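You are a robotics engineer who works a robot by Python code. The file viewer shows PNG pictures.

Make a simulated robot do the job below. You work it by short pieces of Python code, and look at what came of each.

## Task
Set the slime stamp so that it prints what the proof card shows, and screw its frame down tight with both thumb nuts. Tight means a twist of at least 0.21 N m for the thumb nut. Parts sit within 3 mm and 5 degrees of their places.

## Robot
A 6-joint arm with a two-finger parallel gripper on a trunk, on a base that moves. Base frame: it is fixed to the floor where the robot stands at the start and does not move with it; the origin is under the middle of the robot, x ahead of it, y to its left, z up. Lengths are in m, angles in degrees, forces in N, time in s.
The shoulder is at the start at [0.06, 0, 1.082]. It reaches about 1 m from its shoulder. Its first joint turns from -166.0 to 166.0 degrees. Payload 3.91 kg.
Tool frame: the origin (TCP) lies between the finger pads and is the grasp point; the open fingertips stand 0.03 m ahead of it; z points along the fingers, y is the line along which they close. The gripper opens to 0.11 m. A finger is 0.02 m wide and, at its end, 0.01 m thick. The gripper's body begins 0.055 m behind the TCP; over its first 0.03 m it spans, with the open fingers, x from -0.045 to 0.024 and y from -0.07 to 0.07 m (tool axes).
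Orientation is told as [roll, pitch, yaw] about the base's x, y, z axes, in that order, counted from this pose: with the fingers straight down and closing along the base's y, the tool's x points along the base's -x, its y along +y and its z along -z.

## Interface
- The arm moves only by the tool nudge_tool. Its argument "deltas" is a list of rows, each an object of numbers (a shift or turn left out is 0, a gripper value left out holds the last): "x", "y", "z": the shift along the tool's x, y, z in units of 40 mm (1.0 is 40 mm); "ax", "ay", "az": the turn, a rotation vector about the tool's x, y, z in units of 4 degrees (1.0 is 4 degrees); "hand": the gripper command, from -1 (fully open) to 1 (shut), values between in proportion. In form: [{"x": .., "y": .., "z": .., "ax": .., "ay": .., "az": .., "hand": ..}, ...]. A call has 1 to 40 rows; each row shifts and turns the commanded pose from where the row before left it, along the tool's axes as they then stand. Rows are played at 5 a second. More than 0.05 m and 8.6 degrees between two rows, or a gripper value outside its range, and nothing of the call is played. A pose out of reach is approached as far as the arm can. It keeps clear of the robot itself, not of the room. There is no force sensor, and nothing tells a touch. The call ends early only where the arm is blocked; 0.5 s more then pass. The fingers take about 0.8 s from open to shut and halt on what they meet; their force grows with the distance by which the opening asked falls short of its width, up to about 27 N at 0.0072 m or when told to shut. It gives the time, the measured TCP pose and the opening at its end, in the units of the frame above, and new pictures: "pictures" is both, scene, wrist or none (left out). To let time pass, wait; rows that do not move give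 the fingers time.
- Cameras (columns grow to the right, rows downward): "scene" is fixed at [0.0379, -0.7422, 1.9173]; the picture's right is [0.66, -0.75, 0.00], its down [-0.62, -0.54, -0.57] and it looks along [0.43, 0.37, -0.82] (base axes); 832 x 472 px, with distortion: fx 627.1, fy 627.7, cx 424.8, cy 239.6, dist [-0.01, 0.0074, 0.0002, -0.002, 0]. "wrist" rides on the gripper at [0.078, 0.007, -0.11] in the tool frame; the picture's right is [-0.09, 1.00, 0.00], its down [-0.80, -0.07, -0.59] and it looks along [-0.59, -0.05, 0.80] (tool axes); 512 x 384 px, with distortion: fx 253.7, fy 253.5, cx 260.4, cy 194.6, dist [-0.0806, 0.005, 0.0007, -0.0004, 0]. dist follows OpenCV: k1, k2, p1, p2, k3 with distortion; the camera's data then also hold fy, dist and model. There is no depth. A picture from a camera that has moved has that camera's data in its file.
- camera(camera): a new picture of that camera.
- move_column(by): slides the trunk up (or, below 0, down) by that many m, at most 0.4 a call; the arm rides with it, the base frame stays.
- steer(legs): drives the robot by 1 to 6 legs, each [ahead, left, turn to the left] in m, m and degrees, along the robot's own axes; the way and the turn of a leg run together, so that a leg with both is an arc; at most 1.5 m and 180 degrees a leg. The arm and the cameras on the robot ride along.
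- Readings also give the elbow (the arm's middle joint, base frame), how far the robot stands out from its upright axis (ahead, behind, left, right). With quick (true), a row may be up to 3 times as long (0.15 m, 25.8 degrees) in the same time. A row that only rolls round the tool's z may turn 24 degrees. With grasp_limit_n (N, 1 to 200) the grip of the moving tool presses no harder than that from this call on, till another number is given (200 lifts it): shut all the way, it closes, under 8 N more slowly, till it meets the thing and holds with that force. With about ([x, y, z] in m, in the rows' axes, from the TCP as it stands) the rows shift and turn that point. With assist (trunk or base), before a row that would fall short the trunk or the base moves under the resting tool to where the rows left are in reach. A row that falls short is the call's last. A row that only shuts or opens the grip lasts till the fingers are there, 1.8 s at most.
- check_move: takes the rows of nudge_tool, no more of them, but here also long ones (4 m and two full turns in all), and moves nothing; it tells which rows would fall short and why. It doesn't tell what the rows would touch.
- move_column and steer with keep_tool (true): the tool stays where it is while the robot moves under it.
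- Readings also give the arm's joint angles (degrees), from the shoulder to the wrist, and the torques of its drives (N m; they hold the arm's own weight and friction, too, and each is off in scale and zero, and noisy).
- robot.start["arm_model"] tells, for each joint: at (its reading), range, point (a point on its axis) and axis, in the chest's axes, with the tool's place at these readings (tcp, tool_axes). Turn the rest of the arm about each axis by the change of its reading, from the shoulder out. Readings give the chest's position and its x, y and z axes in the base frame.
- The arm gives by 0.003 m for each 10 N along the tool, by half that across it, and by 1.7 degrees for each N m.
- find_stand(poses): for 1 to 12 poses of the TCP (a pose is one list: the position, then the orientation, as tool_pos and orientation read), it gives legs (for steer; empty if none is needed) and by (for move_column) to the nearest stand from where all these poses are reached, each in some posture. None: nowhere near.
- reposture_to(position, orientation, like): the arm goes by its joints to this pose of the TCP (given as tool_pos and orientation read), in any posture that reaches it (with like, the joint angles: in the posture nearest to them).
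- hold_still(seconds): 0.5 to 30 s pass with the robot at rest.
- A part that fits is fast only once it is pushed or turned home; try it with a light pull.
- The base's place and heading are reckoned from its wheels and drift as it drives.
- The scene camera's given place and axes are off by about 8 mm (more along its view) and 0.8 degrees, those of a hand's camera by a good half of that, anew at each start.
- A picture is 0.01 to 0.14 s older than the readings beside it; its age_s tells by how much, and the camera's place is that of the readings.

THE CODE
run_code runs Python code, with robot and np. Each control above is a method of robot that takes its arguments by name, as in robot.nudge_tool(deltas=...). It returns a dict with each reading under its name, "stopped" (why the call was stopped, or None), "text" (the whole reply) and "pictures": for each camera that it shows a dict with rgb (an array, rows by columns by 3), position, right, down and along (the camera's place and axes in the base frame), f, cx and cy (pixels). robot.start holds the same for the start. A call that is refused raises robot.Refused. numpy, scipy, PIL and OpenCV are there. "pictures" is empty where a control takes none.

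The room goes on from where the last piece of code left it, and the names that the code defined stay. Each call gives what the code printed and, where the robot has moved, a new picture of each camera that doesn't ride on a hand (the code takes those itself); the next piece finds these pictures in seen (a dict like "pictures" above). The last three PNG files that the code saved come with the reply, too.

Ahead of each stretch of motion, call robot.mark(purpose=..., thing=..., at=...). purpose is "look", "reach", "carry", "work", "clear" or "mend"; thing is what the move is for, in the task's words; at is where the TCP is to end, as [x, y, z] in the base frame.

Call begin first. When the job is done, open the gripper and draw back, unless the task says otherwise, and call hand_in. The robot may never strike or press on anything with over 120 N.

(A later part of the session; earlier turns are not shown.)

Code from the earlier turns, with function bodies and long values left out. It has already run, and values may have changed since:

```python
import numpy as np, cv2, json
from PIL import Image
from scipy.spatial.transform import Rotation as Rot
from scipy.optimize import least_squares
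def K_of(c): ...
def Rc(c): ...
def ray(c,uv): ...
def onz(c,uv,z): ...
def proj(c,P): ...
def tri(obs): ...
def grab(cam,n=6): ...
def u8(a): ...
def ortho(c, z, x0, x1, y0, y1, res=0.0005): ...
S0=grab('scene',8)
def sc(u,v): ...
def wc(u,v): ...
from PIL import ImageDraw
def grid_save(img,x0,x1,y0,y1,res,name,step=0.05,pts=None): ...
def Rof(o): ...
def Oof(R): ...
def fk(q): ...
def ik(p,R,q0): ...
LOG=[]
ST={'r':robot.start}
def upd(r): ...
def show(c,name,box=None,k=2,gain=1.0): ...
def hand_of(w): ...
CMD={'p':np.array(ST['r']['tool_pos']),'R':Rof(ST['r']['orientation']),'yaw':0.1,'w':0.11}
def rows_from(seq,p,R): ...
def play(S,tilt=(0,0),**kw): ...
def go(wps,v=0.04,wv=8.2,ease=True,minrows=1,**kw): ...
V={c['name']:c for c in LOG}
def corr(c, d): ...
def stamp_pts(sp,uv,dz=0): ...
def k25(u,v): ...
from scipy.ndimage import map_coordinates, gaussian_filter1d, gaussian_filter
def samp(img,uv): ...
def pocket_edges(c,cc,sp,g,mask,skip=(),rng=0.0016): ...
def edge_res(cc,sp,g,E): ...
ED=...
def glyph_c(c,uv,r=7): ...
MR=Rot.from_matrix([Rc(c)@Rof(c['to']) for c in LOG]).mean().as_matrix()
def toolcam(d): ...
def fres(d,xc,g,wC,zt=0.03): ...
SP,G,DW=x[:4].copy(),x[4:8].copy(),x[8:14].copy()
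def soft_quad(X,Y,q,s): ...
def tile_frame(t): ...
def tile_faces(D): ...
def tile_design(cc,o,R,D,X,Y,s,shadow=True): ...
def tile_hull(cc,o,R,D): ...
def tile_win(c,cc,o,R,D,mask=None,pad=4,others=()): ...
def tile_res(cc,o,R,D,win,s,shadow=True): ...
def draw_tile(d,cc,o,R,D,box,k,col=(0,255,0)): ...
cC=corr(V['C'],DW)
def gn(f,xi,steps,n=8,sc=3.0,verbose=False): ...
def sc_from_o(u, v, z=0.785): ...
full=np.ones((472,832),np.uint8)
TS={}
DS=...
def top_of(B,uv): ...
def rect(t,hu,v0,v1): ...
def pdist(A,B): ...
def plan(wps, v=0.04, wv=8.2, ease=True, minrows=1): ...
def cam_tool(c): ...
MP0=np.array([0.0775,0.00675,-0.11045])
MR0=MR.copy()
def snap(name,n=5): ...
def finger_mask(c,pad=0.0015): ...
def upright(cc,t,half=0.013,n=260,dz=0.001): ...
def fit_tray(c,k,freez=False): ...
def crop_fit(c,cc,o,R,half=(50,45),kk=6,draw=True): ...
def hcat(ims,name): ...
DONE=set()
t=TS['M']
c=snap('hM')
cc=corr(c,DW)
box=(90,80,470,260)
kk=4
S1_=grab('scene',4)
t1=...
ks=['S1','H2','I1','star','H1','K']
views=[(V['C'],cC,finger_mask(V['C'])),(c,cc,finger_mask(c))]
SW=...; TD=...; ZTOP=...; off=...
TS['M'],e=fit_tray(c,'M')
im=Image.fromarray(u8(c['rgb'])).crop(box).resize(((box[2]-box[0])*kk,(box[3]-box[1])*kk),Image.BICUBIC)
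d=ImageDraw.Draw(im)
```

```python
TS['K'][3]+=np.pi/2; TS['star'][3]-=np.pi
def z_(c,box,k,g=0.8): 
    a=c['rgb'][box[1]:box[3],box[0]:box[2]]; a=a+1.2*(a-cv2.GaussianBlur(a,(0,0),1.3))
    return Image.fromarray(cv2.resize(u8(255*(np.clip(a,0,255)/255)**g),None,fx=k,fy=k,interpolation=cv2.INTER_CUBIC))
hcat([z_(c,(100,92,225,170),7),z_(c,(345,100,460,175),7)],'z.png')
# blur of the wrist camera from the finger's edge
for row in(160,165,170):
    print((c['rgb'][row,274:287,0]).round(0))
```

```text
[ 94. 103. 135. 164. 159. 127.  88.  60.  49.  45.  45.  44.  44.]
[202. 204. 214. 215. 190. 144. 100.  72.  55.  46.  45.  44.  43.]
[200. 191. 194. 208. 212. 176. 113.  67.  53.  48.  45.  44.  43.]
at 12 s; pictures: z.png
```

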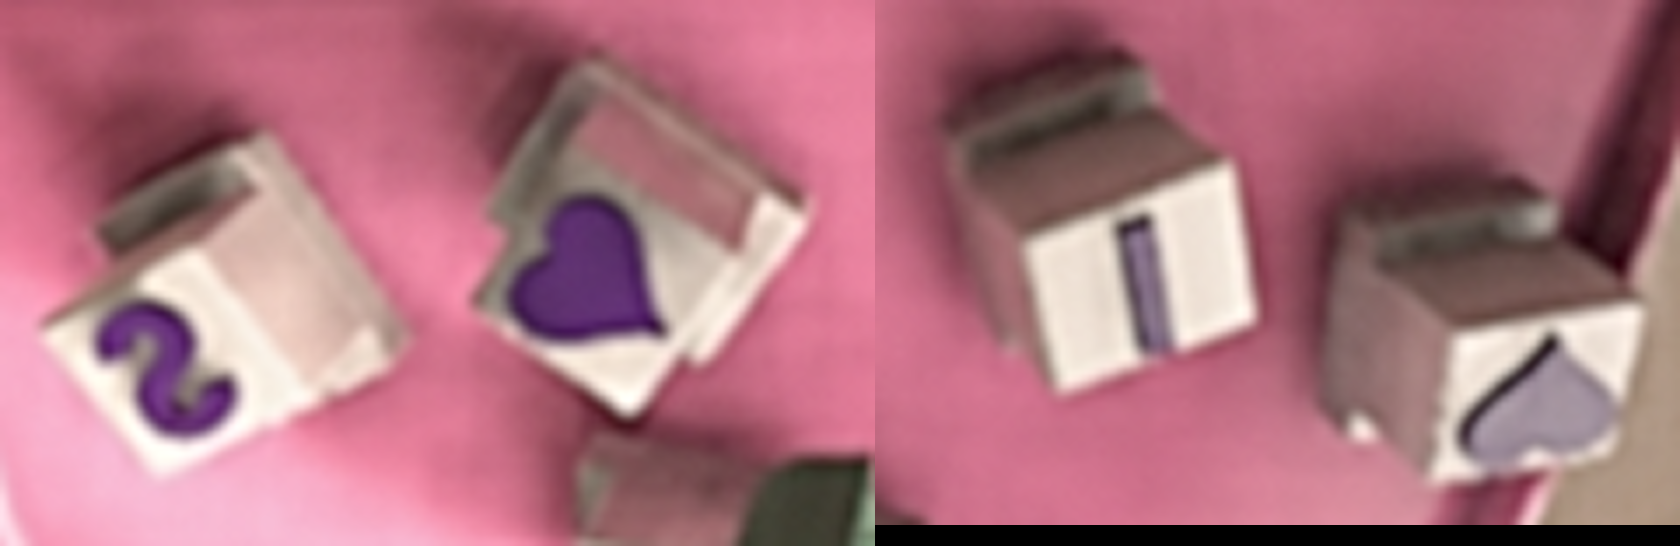

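```python
def tile_faces(D):
    bw,bd,H,fl,hf,fw=D[:6]; a,b,f,g=bw/2,bd/2,fl/2,fw/2; z1=-H+hf; z0=-H; F=[]
    F.append(('top',[(-a,-b,0),(a,-b,0),(a,b,0),(-a,b,0)],(0,0,1)))
    for s in(1,-1):
        F.append(('bu',[(s*a,-b,0),(s*a,b,0),(s*a,b,z1),(s*a,-b,z1)],(s,0,0)))
        F.append(('bv',[(-a,s*b,0),(a,s*b,0),(a,s*b,z1),(-a,s*b,z1)],(0,s,0)))
        F.append(('fu',[(s*g,-f,z1),(s*g,f,z1),(s*g,f,z0),(s*g,-f,z0)],(s,0,0)))
        F.append(('fv',[(-g,s*f,z1),(g,s*f,z1),(g,s*f,z0),(-g,s*f,z0)],(0,s,0)))
        F.append(('ledge',[(-g,0,z1),(g,0,z1),(g,s*f,z1),(-g,s*f,z1)],(0,0,1)))
    return [(n,np.array(q,float),np.array(nn,float)) for n,q,nn in F]
GH=0.0015
def tile_design(cc,o,R,D,X,Y,s,shadow=True,extra=None):
    cam=R.T@(np.array(cc['position'])-o); cols=[]; body=0; led=[]; fs=[]
    for n,q,nn in tile_faces(D):
        if (cam-q[0])@nn<=0: continue
        m=soft_quad(X,Y,proj(cc,o+q@R.T),s)
        if n in('top','bu','bv'): body=body+m
        if n=='ledge': led.append(m)
        else: fs.append(m)
    fs+=[m*(1-np.clip(body,0,1)) for m in led]
    sil=np.clip(sum(fs),0,1); bg=1-sil
    xn=(X-X.mean())/(X.std()*2); yn=(Y-Y.mean())/(Y.std()*2)
    cols=fs+[m*xn for m in fs]+[m*yn for m in fs]+[m*q for m in fs[-2:] for q in(xn*xn,xn*yn,yn*yn)]
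    cols+=[bg*xn**i*yn**j for i in range(4) for j in range(4-i)]
    if extra is not None: cols+=[bg*e for e in extra]
    if shadow:
        a,f,H=D[5]/2,D[3]/2,D[2]
        for (sx,sy) in[(1,0),(-1,0),(0,1),(0,-1)]:
            q=np.array([(-a,-f,-H),(a,-f,-H),(a,f,-H),(-a,f,-H)])+np.array([sx,sy,0])*0.003
            qq=proj(cc,o+q@R.T); sc_=np.linalg.norm(qq[2]-qq[0])/30
            cols+= [bg*soft_quad(X,Y,qq,sc_*k) for k in(2.5,5)]
    gu=np.linspace(-0.0064,0.0064,10); gv=np.linspace(-0.0056,0.0056,9)
    gp=proj(cc,o+np.array([(u,v,GH*0.7) for u in gu for v in gv])@R.T)
    sg2=s*s+(0.3*np.linalg.norm(gp[1]-gp[0]))**2
    return np.c_[np.array(cols).T,np.exp(-((X[:,None]-gp[:,0])**2+(Y[:,None]-gp[:,1])**2)/(2*sg2))]
GAM=1.6; SW=1.15
ks=['S1','H2','I1','star','H1','K','M']
ZTOP=0.792; TD=np.array([0.017,0.016,0.025,0.025,0.008,0.019]); off=np.array([0.0005,0.0015])
for k in ks: TS[k][2]=ZTOP
for it in range(4):
    wins={(k,i):tile_win(v[0],v[1],*tile_frame(TS[k]),TD,v[2],pad=4,others=[TS[j] for j in TS if j!=k and np.linalg.norm(TS[j][:2]-TS[k][:2])<0.06]) for k in ks for i,v in enumerate(views)}
    def rk(k,t,D,s,off): return np.concatenate([tile_res(v[1],*tile_frame(t+np.r_[off*(i-1),0,0]),D,wins[k,i],s) for i,v in enumerate(views) if not(k=='M' and i==0)])
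    for k in ks:
        xx,_,_=gn(lambda x:rk(k,np.r_[x[0],x[1],ZTOP,x[2]],TD,SW,off),TS[k][[0,1,3]],np.array([2e-4,2e-4,0.01]),n=4); TS[k][[0,1,3]]=xx
    def sh(k,z):
        t=TS[k].copy(); t[:3]=onz(cc,proj(cc,t[:3]),z)[0]; return t
    xx,rr,_=gn(lambda x:np.concatenate([rk(k,sh(k,x[6]),x[:6],SW,x[7:9]) for k in ks]),np.r_[TD,ZTOP,off],np.r_[[2e-4]*6,4e-4,2e-4,2e-4],n=3)
    for k in ks: TS[k]=sh(k,xx[6])
    TD,ZTOP,off=xx[:6],xx[6],xx[7:9]; print((TD*1000).round(2),round(ZTOP,4),off*1000,rr.std())
im=z_(c,box,4); d=ImageDraw.Draw(im)
for k in ks: draw_tile(d,cc,*tile_frame(TS[k]),TD,box,kk)
im.save('fit.png')
for k in ks: print(k,TS[k][:2].round(4),np.degrees(TS[k][3]).round(1))
```

```text
[18.4  16.4  24.11 24.43  7.31 18.68] 0.7934 [1.01616295 2.04722451] 3.4222100504226933
[18.58 16.49 23.66 24.45  7.28 18.62] 0.7941 [1.26703152 2.26518632] 3.1852695944638523
[18.65 16.5  23.41 24.5   7.14 18.63] 0.7943 [1.28879359 2.31121555] 3.1854682188366077
[18.68 16.51 23.29 24.53  7.05 18.65] 0.7942 [1.28257984 2.32702698] 3.2020096675115446
S1 [ 0.5663 -0.3605] 94.2
H2 [ 0.6078 -0.368 ] 122.8
I1 [ 0.7232 -0.4149] 94.6
star [ 0.5245 -0.4083] -132.3
H1 [ 0.7602 -0.44  ] -98.8
K [ 0.6896 -0.45  ] 141.9
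M [ 0.6387 -0.4234] -9.1
at 12 s; pictures: fit.png
```

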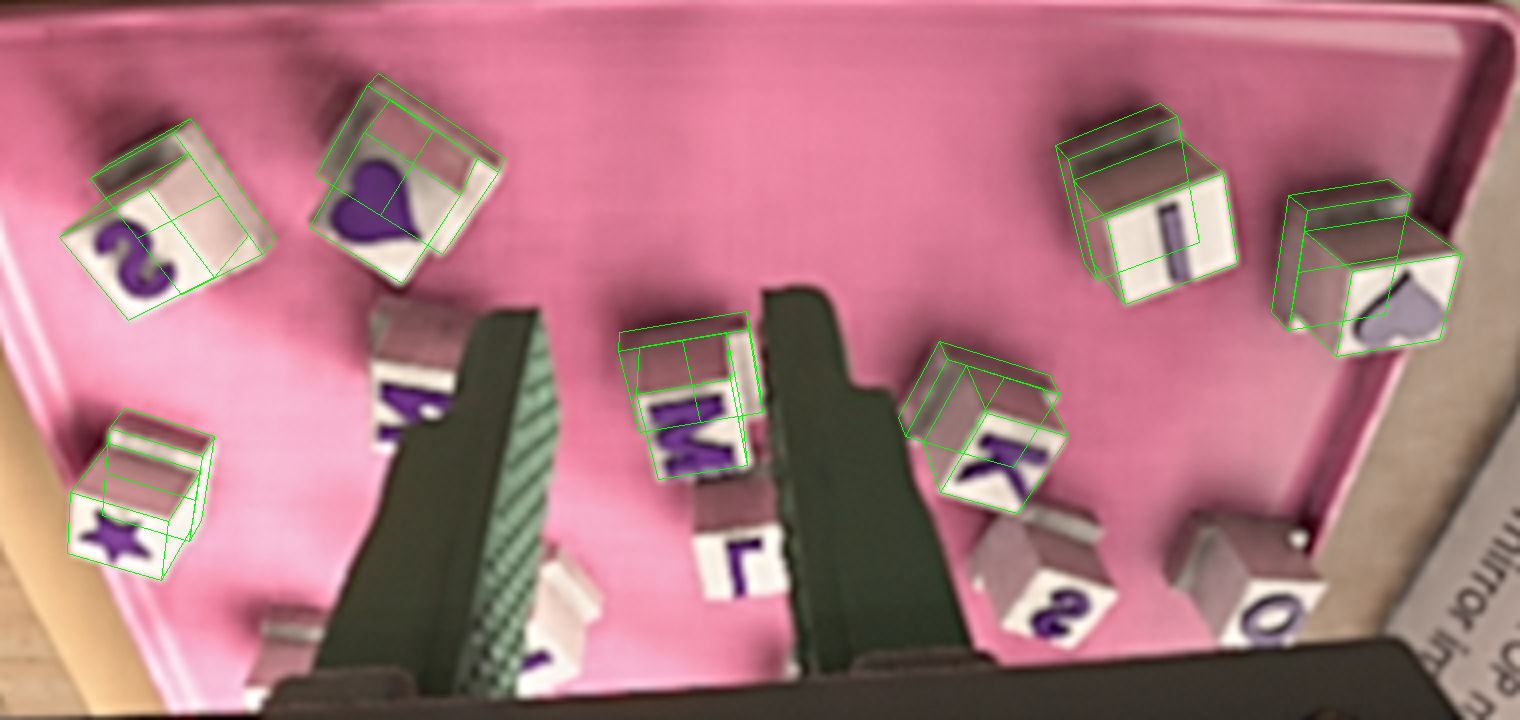

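```python
def grip(w,**kw):
    r=upd(robot.nudge_tool(deltas=[{'hand':hand_of(w)}],**kw)); CMD['w']=w
    print('grip t',r['time'],'pos',r['tool_pos'],'w',r['width']); return r
t=TS['M']; tgt=CMD['p'][:2]+(t[:2]-c['tp'][:2]); yaw=np.degrees(t[3])-90
robot.mark(purpose='reach',thing='letter tile M',at=[tgt[0],tgt[1],0.811])
r=go([([tgt[0],tgt[1],0.833],yaw,None,0.015),([tgt[0],tgt[1],0.811],yaw,None,0.012)])
c=snap('gM0'); cc=corr(c,DW); print('cam-implied minus cmd',((c['tp']-CMD['p'])*1000).round(1),c['to'].round(2))
t1,e=fit_tray(c,'M'); print(((t1-t)*[1000,1000,1000,57.3]).round(2),e)
Rt=Rof(c['to']); print('tile in tool frame',(Rt.T@(t1[:3]-c['tp'])*1000).round(1))
hcat([crop_fit(c,cc,*tile_frame(t1),draw=False),crop_fit(c,cc,*tile_frame(t1))],'fit.png')
```

```text
t 13.3 pos [0.6394, -0.4252, 0.8112] ori [-0.2, 0.2, -99.2] w 0.0302 err mm [-0.4 -1.1  0.2] rows 5
cam-implied minus cmd [ 0.1  1.1 -0.1] [ -0.28   0.12 -99.39]
[ 0.27 -0.01  0.    0.86] 3.0756426423607945
tile in tool frame [-0.5 -0.7 16.7]
at 13 s; pictures: scene, fit.png
```

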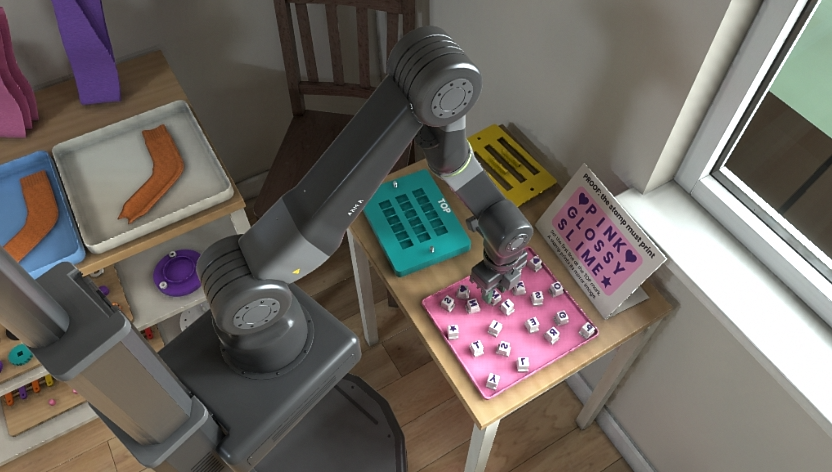

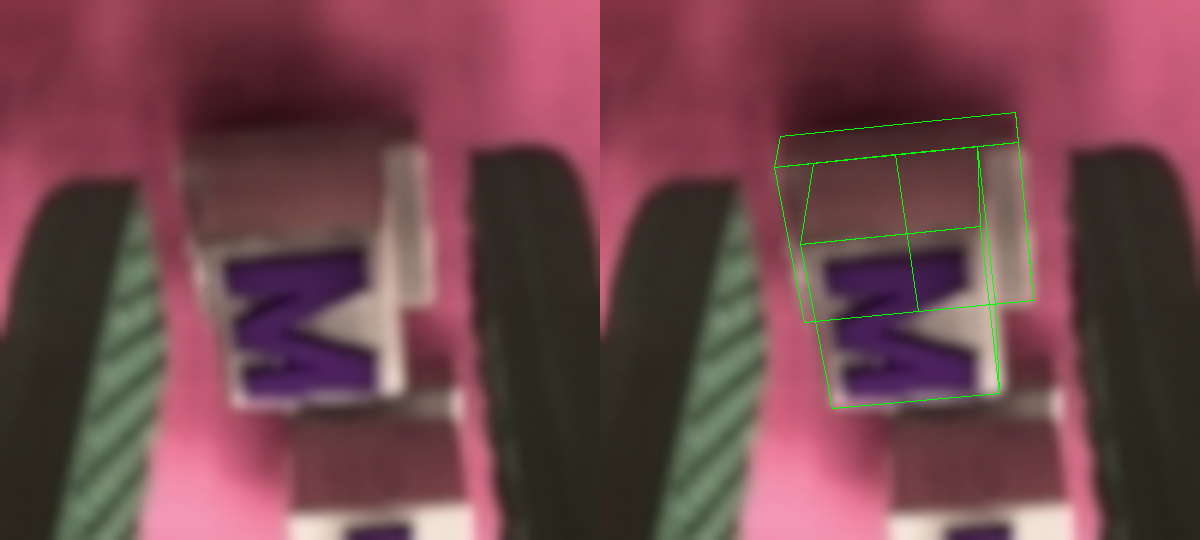

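```python
def pocket(i,j): return stamp_pts(SP,[((j-2.5)*0.024,(1-i)*0.042)])[0]
r=grip(0.0,grasp_limit_n=15)
c=snap('gM1'); cc=corr(c,DW)
P=pocket(2,2); yawP=np.degrees(SP[3])-90
robot.mark(purpose='carry',thing='letter tile M',at=[P[0],P[1],0.82])
p0=CMD['p'].copy(); dv=(P-p0)[:2]; dv/=np.linalg.norm(dv)
if 0.010<r['width']<0.019:
    r=go([([p0[0],p0[1],0.842],None,None,0.025),([*(p0[:2]+0.03*dv),0.868],None,None),([*(P[:2]-0.03*dv),0.868],yawP,None),([P[0],P[1],0.852],None,None,0.025),([P[0],P[1],0.840],None,None,0.012)])
    c=snap('pM0'); cc=corr(c,DW); print('cam-implied minus cmd',((c['tp']-CMD['p'])*1000).round(1),c['to'].round(2))
    show(c,'w.png',box=(0,0,512,270),k=2.5)
hcat([z_(V['gM1'],(200,110,310,220),6),z_(c,(200,110,310,220),6)],'z.png')
```

```text
grip t 14.6 pos [0.6391, -0.4251, 0.8112] w 0.0173
t 18.2 pos [0.6415, -0.1374, 0.8403] ori [0.1, 0.1, -114.6] w 0.0173 err mm [-1.9  0.7  0.3] rows 12
cam-implied minus cmd [-0.9 -0.3 -0.2] [ 8.0000e-02  1.5000e-01 -1.1459e+02]
at 18 s; pictures: scene, w.png, z.png
```

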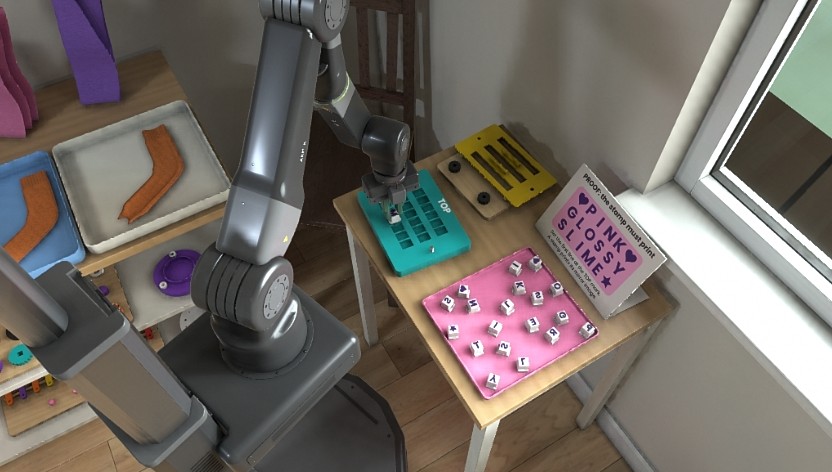

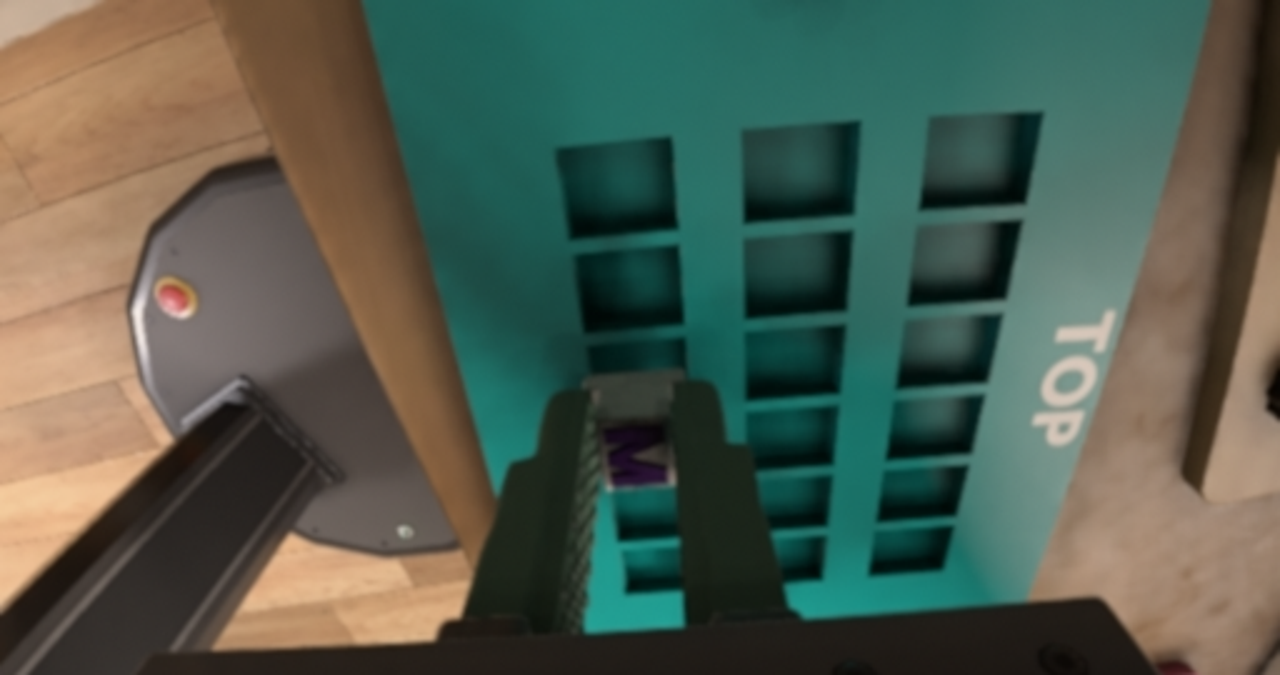

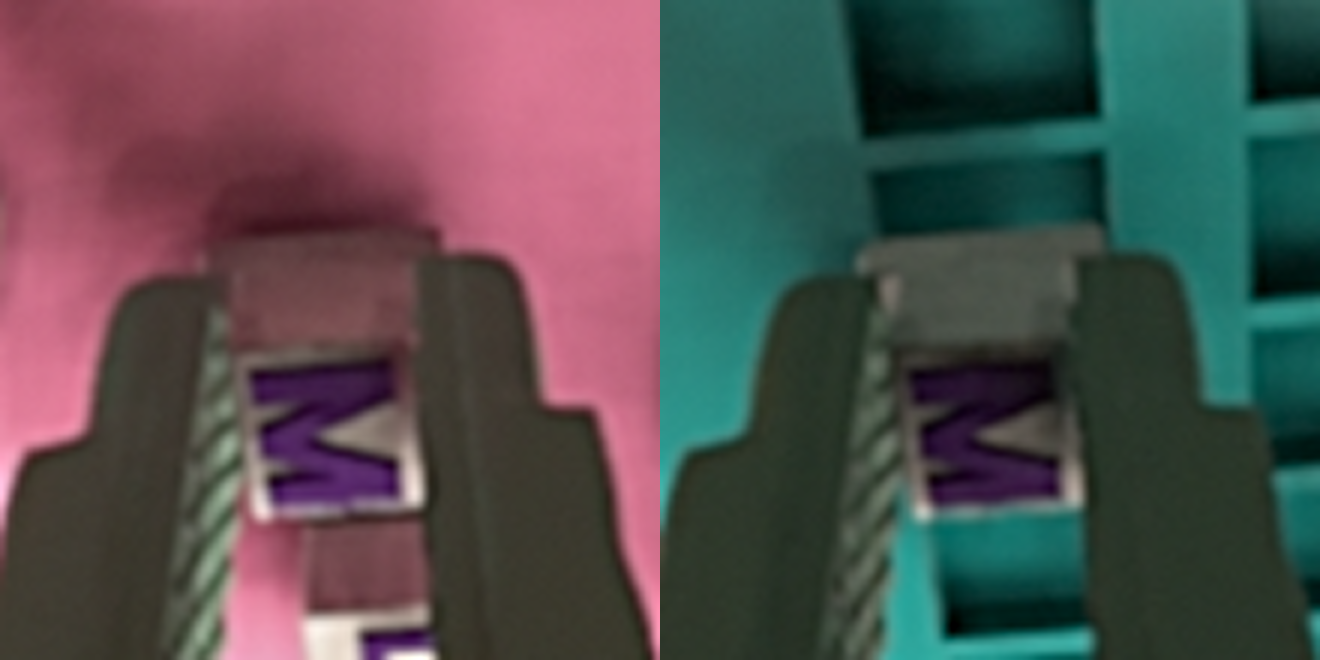

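```python
def fit_stamp(c,skip=(),free=(0,1,2,3),sp0=None,verbose=True,extra_mask=None):
    cc=corr(c,DW); mk=finger_mask(c,0.002); sp=(SP if sp0 is None else sp0).copy(); free=list(free)
    if extra_mask is not None: mk=mk&extra_mask
    for rng in(0.003,0.0018,0.0014):
        E=pocket_edges(c,cc,sp,G,mk,skip,rng)
        def f(x):
            s=sp.copy(); s[free]=x; return edge_res(cc,s,G,E)/0.0002
        r_=least_squares(f,sp[free],x_scale=0.001,loss='soft_l1'); sp[free]=r_.x
    if verbose: print('stamp fit',len(E),'edges, rms mm',(r_.fun.std()*0.2).round(2),'vs SP',((sp-SP)*[1000,1000,1000,57.3]).round(2))
    return sp,E
G=np.array([0.024,0.042,0.01986,0.02597])
def held_mask(c):
    m=np.ones((384,512),np.uint8); m[140:205,228:278]=0; return m
sp,E=fit_stamp(c,extra_mask=held_mask(c))
tc=toolcam(DW)
def held_frame(h):
    # h: x,y,z of the top face in the tool frame, turn about z, tilt about y
    R=Rot.from_euler('zy',[h[3],h[4]]).as_matrix()@np.array([[1,0,0],[0,-1,0],[0,0,-1.]]); return np.array(h[:3]),R
box=(200,110,310,220);kk=9
im=z_(c,box,kk,0.6); d=ImageDraw.Draw(im)
draw_tile(d,tc,*held_frame([-0.0005,0,0.0167,0,0]),TD,box,kk)
for s in(1,-1):
    q=np.array([(0.0093,0,0.03),(-0.0093,0,0.03),(-0.0093,0,-0.01),(0.0093,0,-0.01),(0.0093,0,0.03)])+[0,s*(c['w']/2+0.0015),0]
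    d.line([tuple(a) for a in (proj(tc,q)-box[:2]+.5)*kk],fill=(255,0,0))
im.save('fit.png')
```

```text
stamp fit 44 edges, rms mm 0.19 vs SP [0.18 0.05 0.47 0.14]
at 18 s; pictures: fit.png
```

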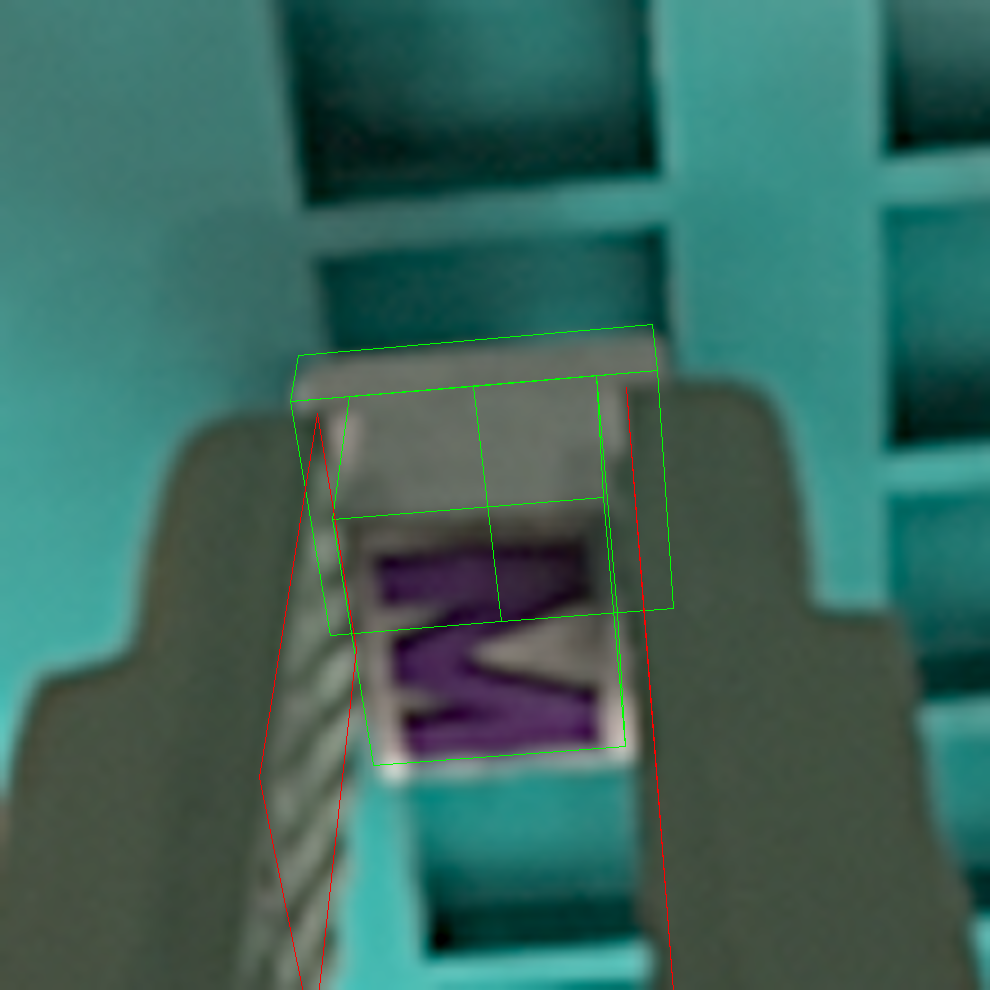

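```python
Snow=grab('scene',8)
V['S0']=S0; V['Snow']=Snow
for n in ['drive','A','B','C']:
    V[n]['tp'],R_=cam_tool(V[n]); V[n]['to']=Oof(R_)
def camof(n): return corr(V[n],DS) if n.startswith('S') else corr(V[n],DW)
ZTOP=0.790; TD=np.array([0.0191,0.0169,0.024,0.0251,0.0073,0.0191])
for k in TS:
    src=camof('hM') if k in ['S1','H2','I1','star','H1','K','M'] else camof('S0')
    TS[k][:3]=onz(src,proj(src,TS[k][:3]),ZTOP)[0]
Mold=np.r_[0.6432,-0.3982,ZTOP,np.radians(-14.7)]
TT=dict(TS); TT['Mold']=Mold
OBS=[]
def fit_view(n,k,t,allT):
    c_=V[n]; cc_=camof(n); scene=n.startswith('S')
    mk=None if scene else finger_mask(c_)
    uv=proj(cc_,t[:3])[0]; q=(t[:3]-cc_['position'])@Rc(cc_).T
    if q[2]<0.03 or np.hypot(q[0],q[1])/q[2]>1.35: return None
    if not(8<uv[0]<c_['rgb'].shape[1]-8 and 8<uv[1]<c_['rgb'].shape[0]-8): return None
    oth=[allT[j] for j in allT if j!=k and np.linalg.norm(allT[j][:2]-t[:2])<0.07 and np.linalg.norm(allT[j][:3]-cc_['position'])<np.linalg.norm(t[:3]-cc_['position'])]
    t=t.copy(); pad=2 if scene else (3 if q[2]>0.25 else 4)
    n0=len(tile_win(c_,cc_,*tile_frame(t),TD,None,pad)[0])
    for it in range(2):
        win=tile_win(c_,cc_,*tile_frame(t),TD,mk,pad,oth)
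        if len(win[0])<0.8*n0: return None
        xx,rr,_=gn(lambda x:tile_res(cc_,*tile_frame([x[0],x[1],t[2],x[2]]),TD,win,0.65 if scene else SW,q[2]<0.3),t[[0,1,3]],np.array([2e-4,2e-4,0.01]),n=6); t[[0,1,3]]=xx
    return t,proj(cc_,t[:3])[0],rr.std()
for n in ['S0','drive','A','C','hM','gM0']:
    allT={k:v for k,v in TT.items() if k!=('M' if n in('S0','drive','A','C') else 'Mold')}
    out=[]
    for k,t in allT.items():
        o=fit_view(n,k,t,allT)
        if o is None: continue
        OBS.append((n,k,o[1],o[0][3])); out.append('%s %s'%(k,((o[0]-t)[[0,1,3]]*[1000,1000,57.3]).round(1)))
    print(n,'; '.join(out))
```

```text
S0 H1 [-1.5 -3.4 -3.4]; O [-1.4 -1.4  1. ]; I1 [-2.3 -3.3 -1.2]; K [-2.4 -3.5 -0.9]; S2 [-2.6 -1.3  1.4]; G [-0.9 -1.5  0.5]; P [-0.  -0.3 -0.7]; L1 [-2.8 -1.3  0.2]; E [-1.4 -0.3  0.3]; R [ 0.1 -0.2 -0.2]; H2 [-1.6 -2.6 -4.9]; N [-2.7 -1.5  0.9]; I2 [-2.2 -1.6 -1.6]; S1 [-2.1 -3.2 -1.6]; S3 [-3.1 -0.7 -0.1]; L2 [-1.4 -0.9 -1.1]; star [-1.9 -4.  -1.6]; T [-1.9 -1.3 -1.7]; Y [-1.7 -1.1  2.5]; Mold [-1.6 -1.5 -0.1]
drive H1 [-0.8 -1.4 -1.6]; O [ 0.1  0.1 -3.7]; I1 [-0.2 -1.   2. ]; K [-0.9 -0.5 -0.9]; S2 [-1.7  2.9  1.5]; L1 [-1.6  2.2  3.5]; H2 [-0.4  0.1 -3. ]; N [-1.4  1.2  1.8]; S1 [-0.  -0.   1.7]; Mold [-1.4  0.8 -1. ]
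A I1 [-1.6 -1.1  2.9]; S1 [-0.1 -0.8  2.4]; star [-1.4  0.9 -4. ]; T [ -2.8   3.4 -10.9]; Y [-1.1 -1.5  8.8]
C H1 [-1.1 -1.7 -0.1]; O [-0.8  0.4  0.6]; I1 [-1.2 -1.9 -0.2]; K [-1.1 -1.5  0.8]; H2 [-0.3 -1.6 -1.4]; N [-0.9  0.   0.9]; I2 [-0.2  0.4 -0.2]; S1 [ 0.2 -2.   0.8]; S3 [-1.2  1.1  1.2]; star [ 0.7 -1.8  0.2]; Mold [-0.7 -0.4  1.7]
hM H1 [-0.1  0.1 -0. ]; O [-1.6  3.  -7.3]; I1 [0.  0.1 0.1]; M [ 0.1 -0.   0.4]; H2 [ 0.  -0.2  0.2]; S1 [ 0.  -0.1 -0.4]; star [ 0.2  0.  -0.1]
gM0 H1 [ 0.2  0.7 -0. ]; I1 [0.2 0.6 0. ]; M [ 0.4 -0.   1.7]; H2 [ 0.7 -0.  -1.8]; N [-1.8  0.2 -0.9]; S1 [0.8 0.4 1.7]; star [ 1.   0.7 -0.1]
at 18 s; pictures: none, as the robot has not moved
```

```python
ED['pM0']=E
ED['S0']=pocket_edges(S0,camof('S0'),SP,G,full,rng=0.003)
def BA(tiles,wviews,sig_p=0.0006,sig_r=0.0012,verbose=True):
    tk=list(tiles)
    def unpack(x):
        dw,ds,sp,z,fg=x[:6],x[6:12],x[12:16],x[16],x[17:20]; g=np.r_[0.024,0.042,x[20:22]]
        nz={n:x[22+6*i:28+6*i] for i,n in enumerate(wviews)}; o=22+6*len(wviews)
        tp={k:x[o+2*i:o+2*i+2] for i,k in enumerate(tk)}; return dw,ds,sp,z,fg,g,nz,tp
    def f(x,parts=False):
        dw,ds,sp,z,fg,g,nz,tp=unpack(x); cams={n:corr(V[n],dw+nz[n]) for n in wviews}; cams['S0']=corr(S0,ds)
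        A=[edge_res(cams[n],sp,g,ED[n])/(0.0008 if n=='S0' else 0.0004) for n in ED if n in cams]
        B=[]
        for n in cams:
            ob=[o for o in OBS if o[0]==n]
            if ob: B.append(((proj(cams[n],[np.r_[tp[o[1]],z] for o in ob])-np.array([o[2] for o in ob]))/(0.2 if n=='S0' else 0.35)).ravel())
        Cc=[dw[:3]/0.004,dw[3:]/0.008,ds[:3]/0.01,ds[3:]/0.015,fres(dw,*fg)/0.6]+[np.r_[nz[n][:3]/sig_p,nz[n][3:]/sig_r] for n in wviews]
        if parts: return A,B
        return np.concatenate(A+B+Cc)
    xi=np.r_[DW,DS,SP,ZTOP,0.0093,0.0015,0.0398,G[2:],np.zeros(6*len(wviews)),np.concatenate([tiles[k][:2] for k in tk])]
    r_=least_squares(f,xi,x_scale=0.001,loss='soft_l1'); sd=np.sqrt(np.diag(np.linalg.inv(r_.jac.T@r_.jac)))
    dw,ds,sp,z,fg,g,nz,tp=unpack(r_.x)
    if verbose:
        print('DW',(dw*1000).round(1),(sd[:6]*1000).round(1),'DS',(ds*1000).round(1)); print('SP',sp.round(4),np.degrees(sp[3]).round(2),(sd[12:16]*1000).round(2),'ZTOP',z.round(4),(sd[16]*1000).round(2),'fingers',(fg*1000).round(1),(g*1000).round(2))
        for n in wviews: print('  ',n,(nz[n]*1000).round(1))
        A,B=f(r_.x,True); print([a.std().round(2) for a in A],[b.std().round(2) for b in B])
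    return dw,ds,sp,z,g,nz,tp
out=BA(TT,['drive','A','B','C','hM','gM0','pM0'])
```

```text
DW [ 2.8 -3.2  6.1  7.7  8.3  4.4] [0.3 0.3 1.1 1.9 1.9 1.8] DS [  1.  -14.4   4.3   0.8   8.9   0.4]
SP [ 0.6766 -0.1663  0.7868 -0.4256] -24.39 [0.39 0.53 1.14 2.11] ZTOP 0.7888 1.14 fingers [ 9.2  1.3 40. ] [24.   42.   19.92 26.03]
   drive [ 0.   0.7 -0.3 -0.1 -0.3  0. ]
   A [-0.2  0.5 -0.3 -0.3  0.8 -1.4]
   B [-0.  -0.4  1.   0.2 -0.3  0.2]
   C [-0.1 -0.4 -1.4  0.7 -0.1 -0.2]
   hM [ 0.2  0.   0.4 -0.5  0.4  0.2]
   gM0 [-0.   0.3  0.5 -0.2 -0.2  0.2]
   pM0 [-0.3 -0.3 -0.   0.2 -0.5  0.2]
[np.float64(0.27), np.float64(0.21), np.float64(0.33), np.float64(0.46), np.float64(0.2)] [np.float64(0.64), np.float64(1.56), np.float64(0.6), np.float64(1.17), np.float64(2.08), np.float64(0.62)]
at 18 s; pictures: none, as the robot has not moved
```

```python
DW,DS,SP,ZTOP,G,NZ,tp_=out
for k in TS: TS[k][:3]=np.r_[tp_[k],ZTOP]
for k in TS:
    th=[o[3] for o in OBS if o[1]==k and o[0] in('C','hM','gM0','S0')]; TS[k][3]=np.median(th)
cS=camof('S0'); tc=toolcam(DW)
# sizes again at this height, from the closest views
obs=[(n,k) for n,k,_,_ in OBS if n in('hM','gM0') and k in('H1','I1','H2','S1','star','M')]
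loc={}
for n,k in obs:
    cc_=corr(V[n],DW+NZ[n]); uv=[o[2] for o in OBS if o[0]==n and o[1]==k][0]; th=[o[3] for o in OBS if o[0]==n and o[1]==k][0]
    t=np.r_[onz(cc_,[uv],ZTOP)[0],th]; loc[n,k]=(cc_,t,tile_win(V[n],cc_,*tile_frame(t),TD,finger_mask(V[n]),4))
for GAM_ in(1.0,2.2,1.6):
    GAM=GAM_; loc={kk_:(v[0],v[1],tile_win(V[kk_[0]],v[0],*tile_frame(v[1]),TD,finger_mask(V[kk_[0]]),4)) for kk_,v in loc.items()}
    xx,rr,_=gn(lambda x:np.concatenate([tile_res(v[0],*tile_frame(v[1]),x,v[2],SW) for v in loc.values()]),TD,np.array([2e-4]*6),n=4); print(GAM,(xx*1000).round(2),rr.std())
c=V['pM0']; cc=corr(c,DW); Rt=Rof(c['to'])
ims=[]
for h in([-0.0047,0.0,0.0222,0,0],[-0.0013,0.0,0.0167,0,0]):
    o,R=held_frame(h); box=(380,200,412,236); kk=18
    im=Image.fromarray(u8(Snow['rgb'])).crop(box).resize((32*kk,36*kk),Image.BICUBIC)
    draw_tile(ImageDraw.Draw(im),camof('Snow'),c['tp']+Rt@o,Rt@R,TD,box,kk); ims.append(im)
ims.append(Image.fromarray(u8(Snow['rgb'])).crop(box).resize((32*kk,36*kk),Image.BICUBIC))
hcat(ims,'s.png')
```

```text
1.0 [19.14 17.1  23.57 25.2   6.8  19.62] 3.723904224189635
2.2 [18.99 16.78 23.79 25.24  7.01 19.24] 3.9884487157206836
1.6 [19.07 16.94 23.74 25.25  6.99 19.32] 3.9790165291648187
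at 18 s; pictures: s.png
```

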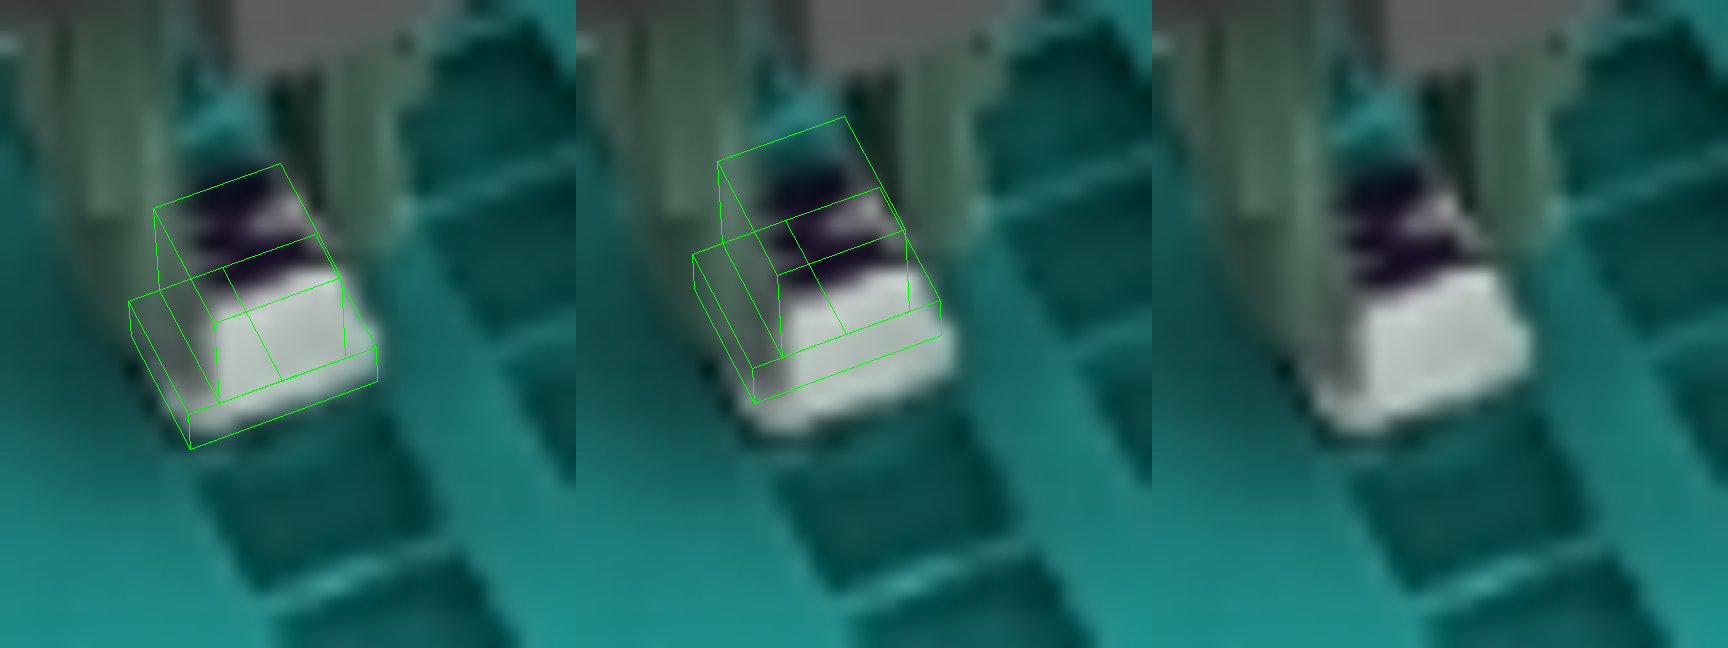

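```python
TD=np.array([0.01905,0.0169,0.0238,0.0252,0.007,0.0192])
def move_cam(cc,sp):
    # the camera as it would stand if the stamp seen at sp were at SP
    Rz=Rot.from_euler('z',SP[3]-sp[3]).as_matrix(); o=dict(cc)
    o['position']=SP[:3]+Rz@(cc['position']-sp[:3]); o['right'],o['down'],o['along']=Rc(cc)@Rz.T
    return o,(lambda p:SP[:3]+Rz@(p-sp[:3])),Rz
def finger_polys(cam,tp,Rt,w,pad=0.0):
    out=[]
    for sgn in(-1,1):
        for zs,t in[((0.030+pad,0.012),0.0115),((0.015,-0.055),0.02)]:
            pts=np.array([[x,sgn*y,z] for z in zs for x in(-0.01-pad,0.01+pad) for y in(w/2+0.0003-pad,w/2+t+pad)])
            out.append((sgn,cv2.convexHull(np.round(proj(cam,tp+pts@Rt.T)).astype(np.int32))))
    for (x0_,x1_,y_,z0_,z1_) in[(-0.047,0.026,0.072,-0.053,-0.16),(0.0,0.10,0.025,-0.095,-0.15)]:
        pts=np.array([[x,y,z] for x in(x0_,x1_) for y in(-y_,y_) for z in(z0_,z1_)]); out.append((0,cv2.convexHull(np.round(proj(cam,tp+pts@Rt.T)).astype(np.int32))))
    return out
def fit_held(c,Sc,h0,skip=(),zsig=0.001,use_scene=True,name='fit.png',verbose=True):
    sp,E=fit_stamp(c,skip=skip,extra_mask=held_mask(c)&placed_mask(corr(c,DW)),verbose=verbose)
    cw,mv,Rz=move_cam(corr(c,DW),sp); tp=mv(c['tp']); Rt=Rz@Rof(c['to']); cs=corr(Sc,DS)
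    mw=finger_mask(c,0.0006)&placed_mask(cw,behind=True)
    ms=np.ones((472,832),np.uint8)
    for sg,pl in finger_polys(cs,tp,Rt,c['w'],0.0005): cv2.fillConvexPoly(ms,pl,0)
    h=np.array(h0,float)
    def fr(h): o,R=held_frame(h); return tp+Rt@o,Rt@R
    for it in range(2):
        ww=tile_win(c,cw,*fr(h),TD,mw,4); ws=tile_win(Sc,cs,*fr(h),TD,ms,2)
        ww=(ww[0],ww[1],ww[2][:,:1]*2.0); ws=(ws[0],ws[1],ws[2][:,:1]*0.7)
        def f(x):
            return np.concatenate([tile_res(cw,*fr(x),TD,ww,SW,False),tile_res(cs,*fr(x),TD,ws,0.65,False) if use_scene and len(ws[0])>30 else [],[(x[1]-h0[1])/0.0005*2,(x[2]-h0[2])/zsig*2,x[3]/0.01*2,x[4]/0.01*2]])
        h,rr,_=gn(f,h,np.array([2e-4,2e-4,2e-4,0.005,0.005]),n=8)
    o,R=fr(h); foot=o+R@np.array([0,0,-0.025])
    if verbose: print('held mm',(h[:3]*1000).round(2),'turn,tilt',np.degrees(h[3:]).round(1),'rms',rr.std().round(2),'scene px',len(ws[0]))
    if name:
        box=(215,115,295,215); im=z_(c,box,5,0.6); draw_tile(ImageDraw.Draw(im),cw,o,R,TD,box,5)
        u,v=np.round(proj(cs,o)[0]).astype(int); b2=(u-14,v-12,u+14,v+19); im2=Image.fromarray(u8(Sc['rgb'])).crop(b2).resize((28*16,31*16),Image.BICUBIC); draw_tile(ImageDraw.Draw(im2),cs,o,R,TD,b2,16)
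        hcat([im,im2],name)
    return dict(h=h,foot=foot,R=R,tp=tp,Rt=Rt,sp=sp)
PLACED={}
def placed_t(i,j): return np.r_[pocket(i,j)[:2],SP[2]+0.017,SP[3]]
def placed_mask(cam,behind=False,shape=(384,512)):
    m=np.zeros(shape,np.uint8)
    for (i,j) in PLACED: cv2.fillConvexPoly(m,tile_hull(cam,*tile_frame(placed_t(i,j)),TD),1)
    if behind: return np.ones(shape,np.uint8)
    return 1-cv2.dilate(m,np.ones((5,5),np.uint8))
def uv_err(F,i,j):
    d=F['foot']-pocket(i,j); th=SP[3]; up=F['R'][:,1]
    return d@np.array([np.sin(th),-np.cos(th),0]),d@np.array([np.cos(th),np.sin(th),0]),d[2],(np.degrees(np.arctan2(up[1],up[0])-th)+90)%180-90
for us,zs in((False,0.001),(False,0.01),(True,0.01)):
    F=fit_held(c,Snow,[-0.004,0,0.0215,0,0],zsig=zs,use_scene=us); print('  foot u,v,h mm / turn',np.round(np.array(uv_err(F,2,2))*[1000,1000,1000,1],2))
```

```text
stamp fit 44 edges, rms mm 0.18 vs SP [ 0.16 -0.38  0.24  0.07]
held mm [-3.7  -0.21 19.07] turn,tilt [-0.3  1.4] rms 2.94 scene px 141
  foot u,v,h mm / turn [ 3.35 -1.02  8.71  0.02]
stamp fit 44 edges, rms mm 0.18 vs SP [ 0.16 -0.38  0.24  0.07]
held mm [-3.55 -0.19 18.85] turn,tilt [-0.3  1.4] rms 2.93 scene px 138
  foot u,v,h mm / turn [ 3.21 -1.01  8.93  0.03]
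stamp fit 44 edges, rms mm 0.18 vs SP [ 0.16 -0.38  0.24  0.07]
held mm [-4.8  -0.29 20.57] turn,tilt [-0.3  2. ] rms 2.91 scene px 153
  foot u,v,h mm / turn [ 4.18 -1.1   7.21 -0.01]
at 18 s; pictures: fit.png
```

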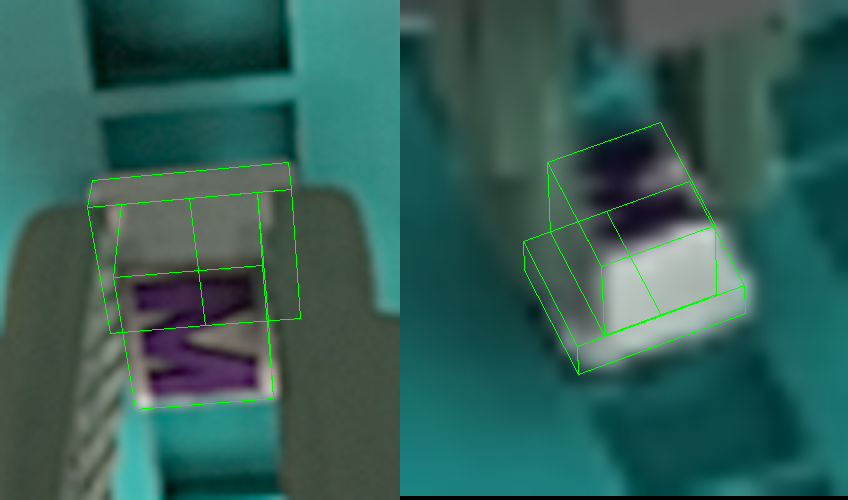

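```python
def prof(cam,img,P0,P1,dvec,ts,n=15):
    L=P0+(P1-P0)*np.linspace(0,1,n)[:,None]
    uv=proj(cam,(L[None]+ts[:,None,None]*dvec).reshape(-1,3))
    return map_coordinates(img,[uv[:,1],uv[:,0]],order=3,mode='nearest').reshape(len(ts),n).mean(1)
def edge_at(ts,pr,sign):
    g=np.clip(sign*np.gradient(pr),0,None); k=np.argmax(g); lo=k;hi=k
    while lo>0 and g[lo-1]>0.4*g[k]: lo-=1
    while hi<len(g)-1 and g[hi+1]>0.4*g[k]: hi+=1
    w=g[lo:hi+1]-0.4*g[k]; return (w*ts[lo:hi+1]).sum()/w.sum()
def held_edges(c,Sc,F,show_=False):
    cw,mv,Rz=move_cam(corr(c,DW),F['sp']); cs=corr(Sc,DS)
    h=F['h'].copy(); h[3:]=0; o,R=held_frame(h); o=F['tp']+F['Rt']@o; R=F['Rt']@R
    W=lambda *p:o+R@np.array(p); g,f_,H,a=TD[5]/2,TD[3]/2,TD[2],TD[0]/2
    lin=lambda im:(np.clip(im,0,255)/255.)**1.6
    iw=lin(c['rgb'][...,0]); is_=lin(Sc['rgb'][...,0]); ts=np.linspace(-0.004,0.004,81); ux=R[:,0]; out={}
    out['A']=prof(cw,iw,W(g,-.007,-H),W(g,.007,-H),ux,ts)
    out['B']=prof(cw,iw,W(-a,-.0078,0),W(-a,.0078,0),-ux,ts)
    sg=np.sign((cs['position']-o)@ux)
    out['C']=prof(cs,is_,W(sg*g,-.006,-H),W(sg*g,.006,-H),sg*ux,ts)
    e={k:edge_at(ts,v,-1) for k,v in out.items()}
    tA=((cw['position']-W(g,0,-H))@ux)/((cw['position']-W(g,0,-H))@R[:,2]); tB=((cw['position']-W(-a,0,0))@ux)/((cw['position']-W(-a,0,0))@R[:,2]); tC=((cs['position']-W(sg*g,0,-H))@ux)/((cs['position']-W(sg*g,0,-H))@R[:,2])
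    if show_:
        for k,v in out.items(): print(k,(v[::5]*100).round(1))
    return e,(tA,tB,tC),sg,o,R
e,tn,sg,o,R=held_edges(c,Snow,F,True); print({k:round(v*1000,2) for k,v in e.items()},tn,sg)
# seen shift along tool x = dx - t*dz (dz up)
A_=np.array([[1,-tn[0]],[1,-tn[1]],[1,-tn[2]]]); b_=np.array([e['A'],-e['B'],sg*e['C']])
for rows in([0,2],[1,2],[0,1,2]):
    dx,dz=np.linalg.lstsq(A_[rows],b_[rows],rcond=None)[0]; F2=dict(F,foot=o+R@np.array([dx,0,dz-0.025]),R=R)
    print(rows,round(dx*1000,2),round(dz*1000,2),np.round(np.array(uv_err(F2,2,2))*[1000,1000,1000,1],2))
```

```text
A [8.8 8.8 8.7 8.6 8.6 8.6 8.5 8.1 7.3 5.7 3.6 1.7 0.7 0.4 0.3 0.2 0.2]
B [ 8.2  8.8  9.3 10.3 12.2 13.9 13.6 10.9  6.8  3.6  1.9  1.4  1.2  1.1
  1.1  1.1  1.1]
C [56.6 56.9 56.1 53.7 49.7 43.9 36.9 29.2 21.7 15.   9.6  5.6  3.1  1.8
  1.3  1.3  1.5]
{'A': np.float64(0.83), 'B': np.float64(-0.17), 'C': np.float64(-0.54)} (np.float64(0.4825243379067825), np.float64(0.728892842227941), np.float64(-0.6830442826903502)) -1.0
[0, 2] 0.71 -0.25 [ 4.36 -1.1   6.95 -0.28]
[1, 2] 0.36 0.26 [ 4.71 -1.11  7.46 -0.28]
[0, 1, 2] 0.53 0.1 [ 4.54 -1.11  7.3  -0.28]
at 18 s; pictures: none, as the robot has not moved
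```

```python
def uvdir(): th=SP[3]; return np.array([np.sin(th),-np.cos(th),0]),np.array([np.cos(th),np.sin(th),0])
def measure(name,i,j,h0,img='fit.png',verbose=True):
    c=snap(name); Sc=grab('scene',6)
    F=fit_held(c,Sc,h0,skip=list(PLACED),zsig=0.003,name=img,verbose=verbose)
    e,tn,sg,o,R=held_edges(c,Sc,F)
    A_=np.array([[1,-tn[0]],[1,-tn[1]],[1,-tn[2]]]); b_=np.array([e['A'],-e['B'],sg*e['C']])
    dx,dz=np.linalg.lstsq(A_,b_,rcond=None)[0]; F2=dict(F,foot=o+R@np.array([dx,0,dz-0.025]),R=R)
    k=np.array([1000,1000,1000,1]); a,b=np.array(uv_err(F,i,j)),np.array(uv_err(F2,i,j))
    print('foot region',(a*k).round(2),'edges',(b*k).round(2),{q:round(float(v*1000),2) for q,v in e.items()},'cam-cmd',((c['tp']-CMD['p'])*1000).round(1))
    return c,Sc,F,a,b
U,Vv=uvdir()
p=CMD['p']-0.0044*U+0.0011*Vv+[0,0,-0.0046]
r=go([(p,CMD['yaw']+0.2,None,0.004)])
c,Sc,F,a,b=measure('pM1',2,2,[-0.0043,-0.0002,0.0207,0,0])
```

```text
t 18.9 pos [0.6451, -0.1355, 0.8359] ori [0.1, 0.1, -114.6] w 0.0173 err mm [-1.1 -0.9  0.5] rows 2
stamp fit 41 edges, rms mm 0.18 vs SP [ 0.28 -0.36  0.59 -0.03]
held mm [-4.31 -0.18 20.26] turn,tilt [-0.4  1. ] rms 2.43 scene px 148
foot region [-0.39  0.87  3.24  0.13] edges [ 0.07  0.87  2.9  -0.26] {'A': 0.43, 'B': 0.02, 'C': 0.3} cam-cmd [-0.  -0.4  0.5]
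at 19 s; pictures: scene, fit.png
```

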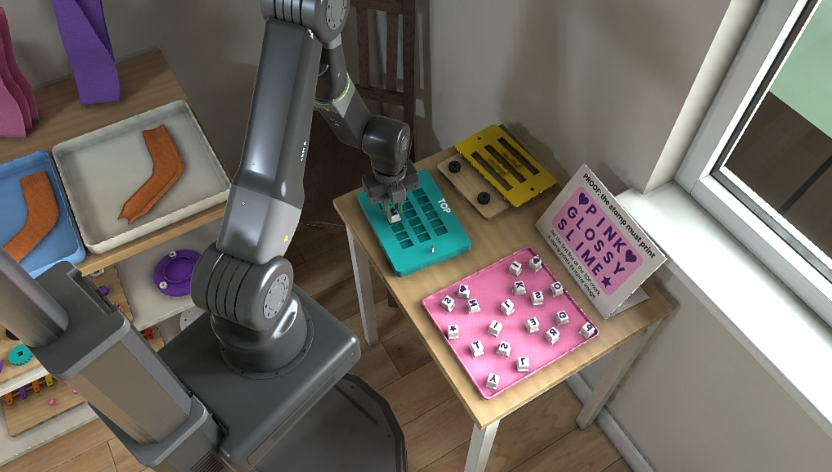

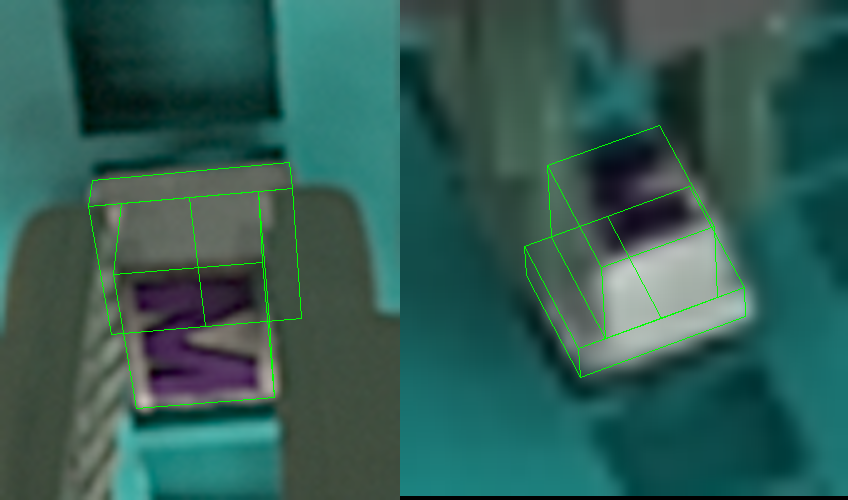

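```python
print(ST['r']['joint torques'])
p=CMD['p']-0.0006*Vv+[0,0,-0.011]
r=go([(p,None,None,0.003)]); print(r['joint torques'])
c=snap('pM2'); Sc=grab('scene',6)
sp,E=fit_stamp(c,extra_mask=held_mask(c)); print('cam-cmd',((c['tp']-CMD['p'])*1000).round(1),c['to'].round(2))
u,v=395,220
hcat([z_(V['pM1'],(215,115,295,215),5,0.6),z_(c,(215,115,295,215),5,0.6),Image.fromarray(u8(Sc['rgb'])).crop((u-16,v-16,u+16,v+16)).resize((512,512),Image.BICUBIC)],'fit.png')
```

```text
[0.16, -20.52, 0.24, -1.69, -0.45, -0.22, -0.09]
t 20.2 pos [0.6443, -0.1348, 0.8253] ori [0.0, 0.2, -114.6] w 0.0173 err mm [-1.4 -0.5  0.9] rows 5
[0.75, -20.48, 0.13, -1.98, -0.49, -0.15, -0.09]
stamp fit 38 edges, rms mm 0.1 vs SP [ 0.34  0.55  1.5  -0.07]
cam-cmd [-0.2  0.1  1.3] [   0.12    0.15 -114.67]
at 20 s; pictures: scene, fit.png
```

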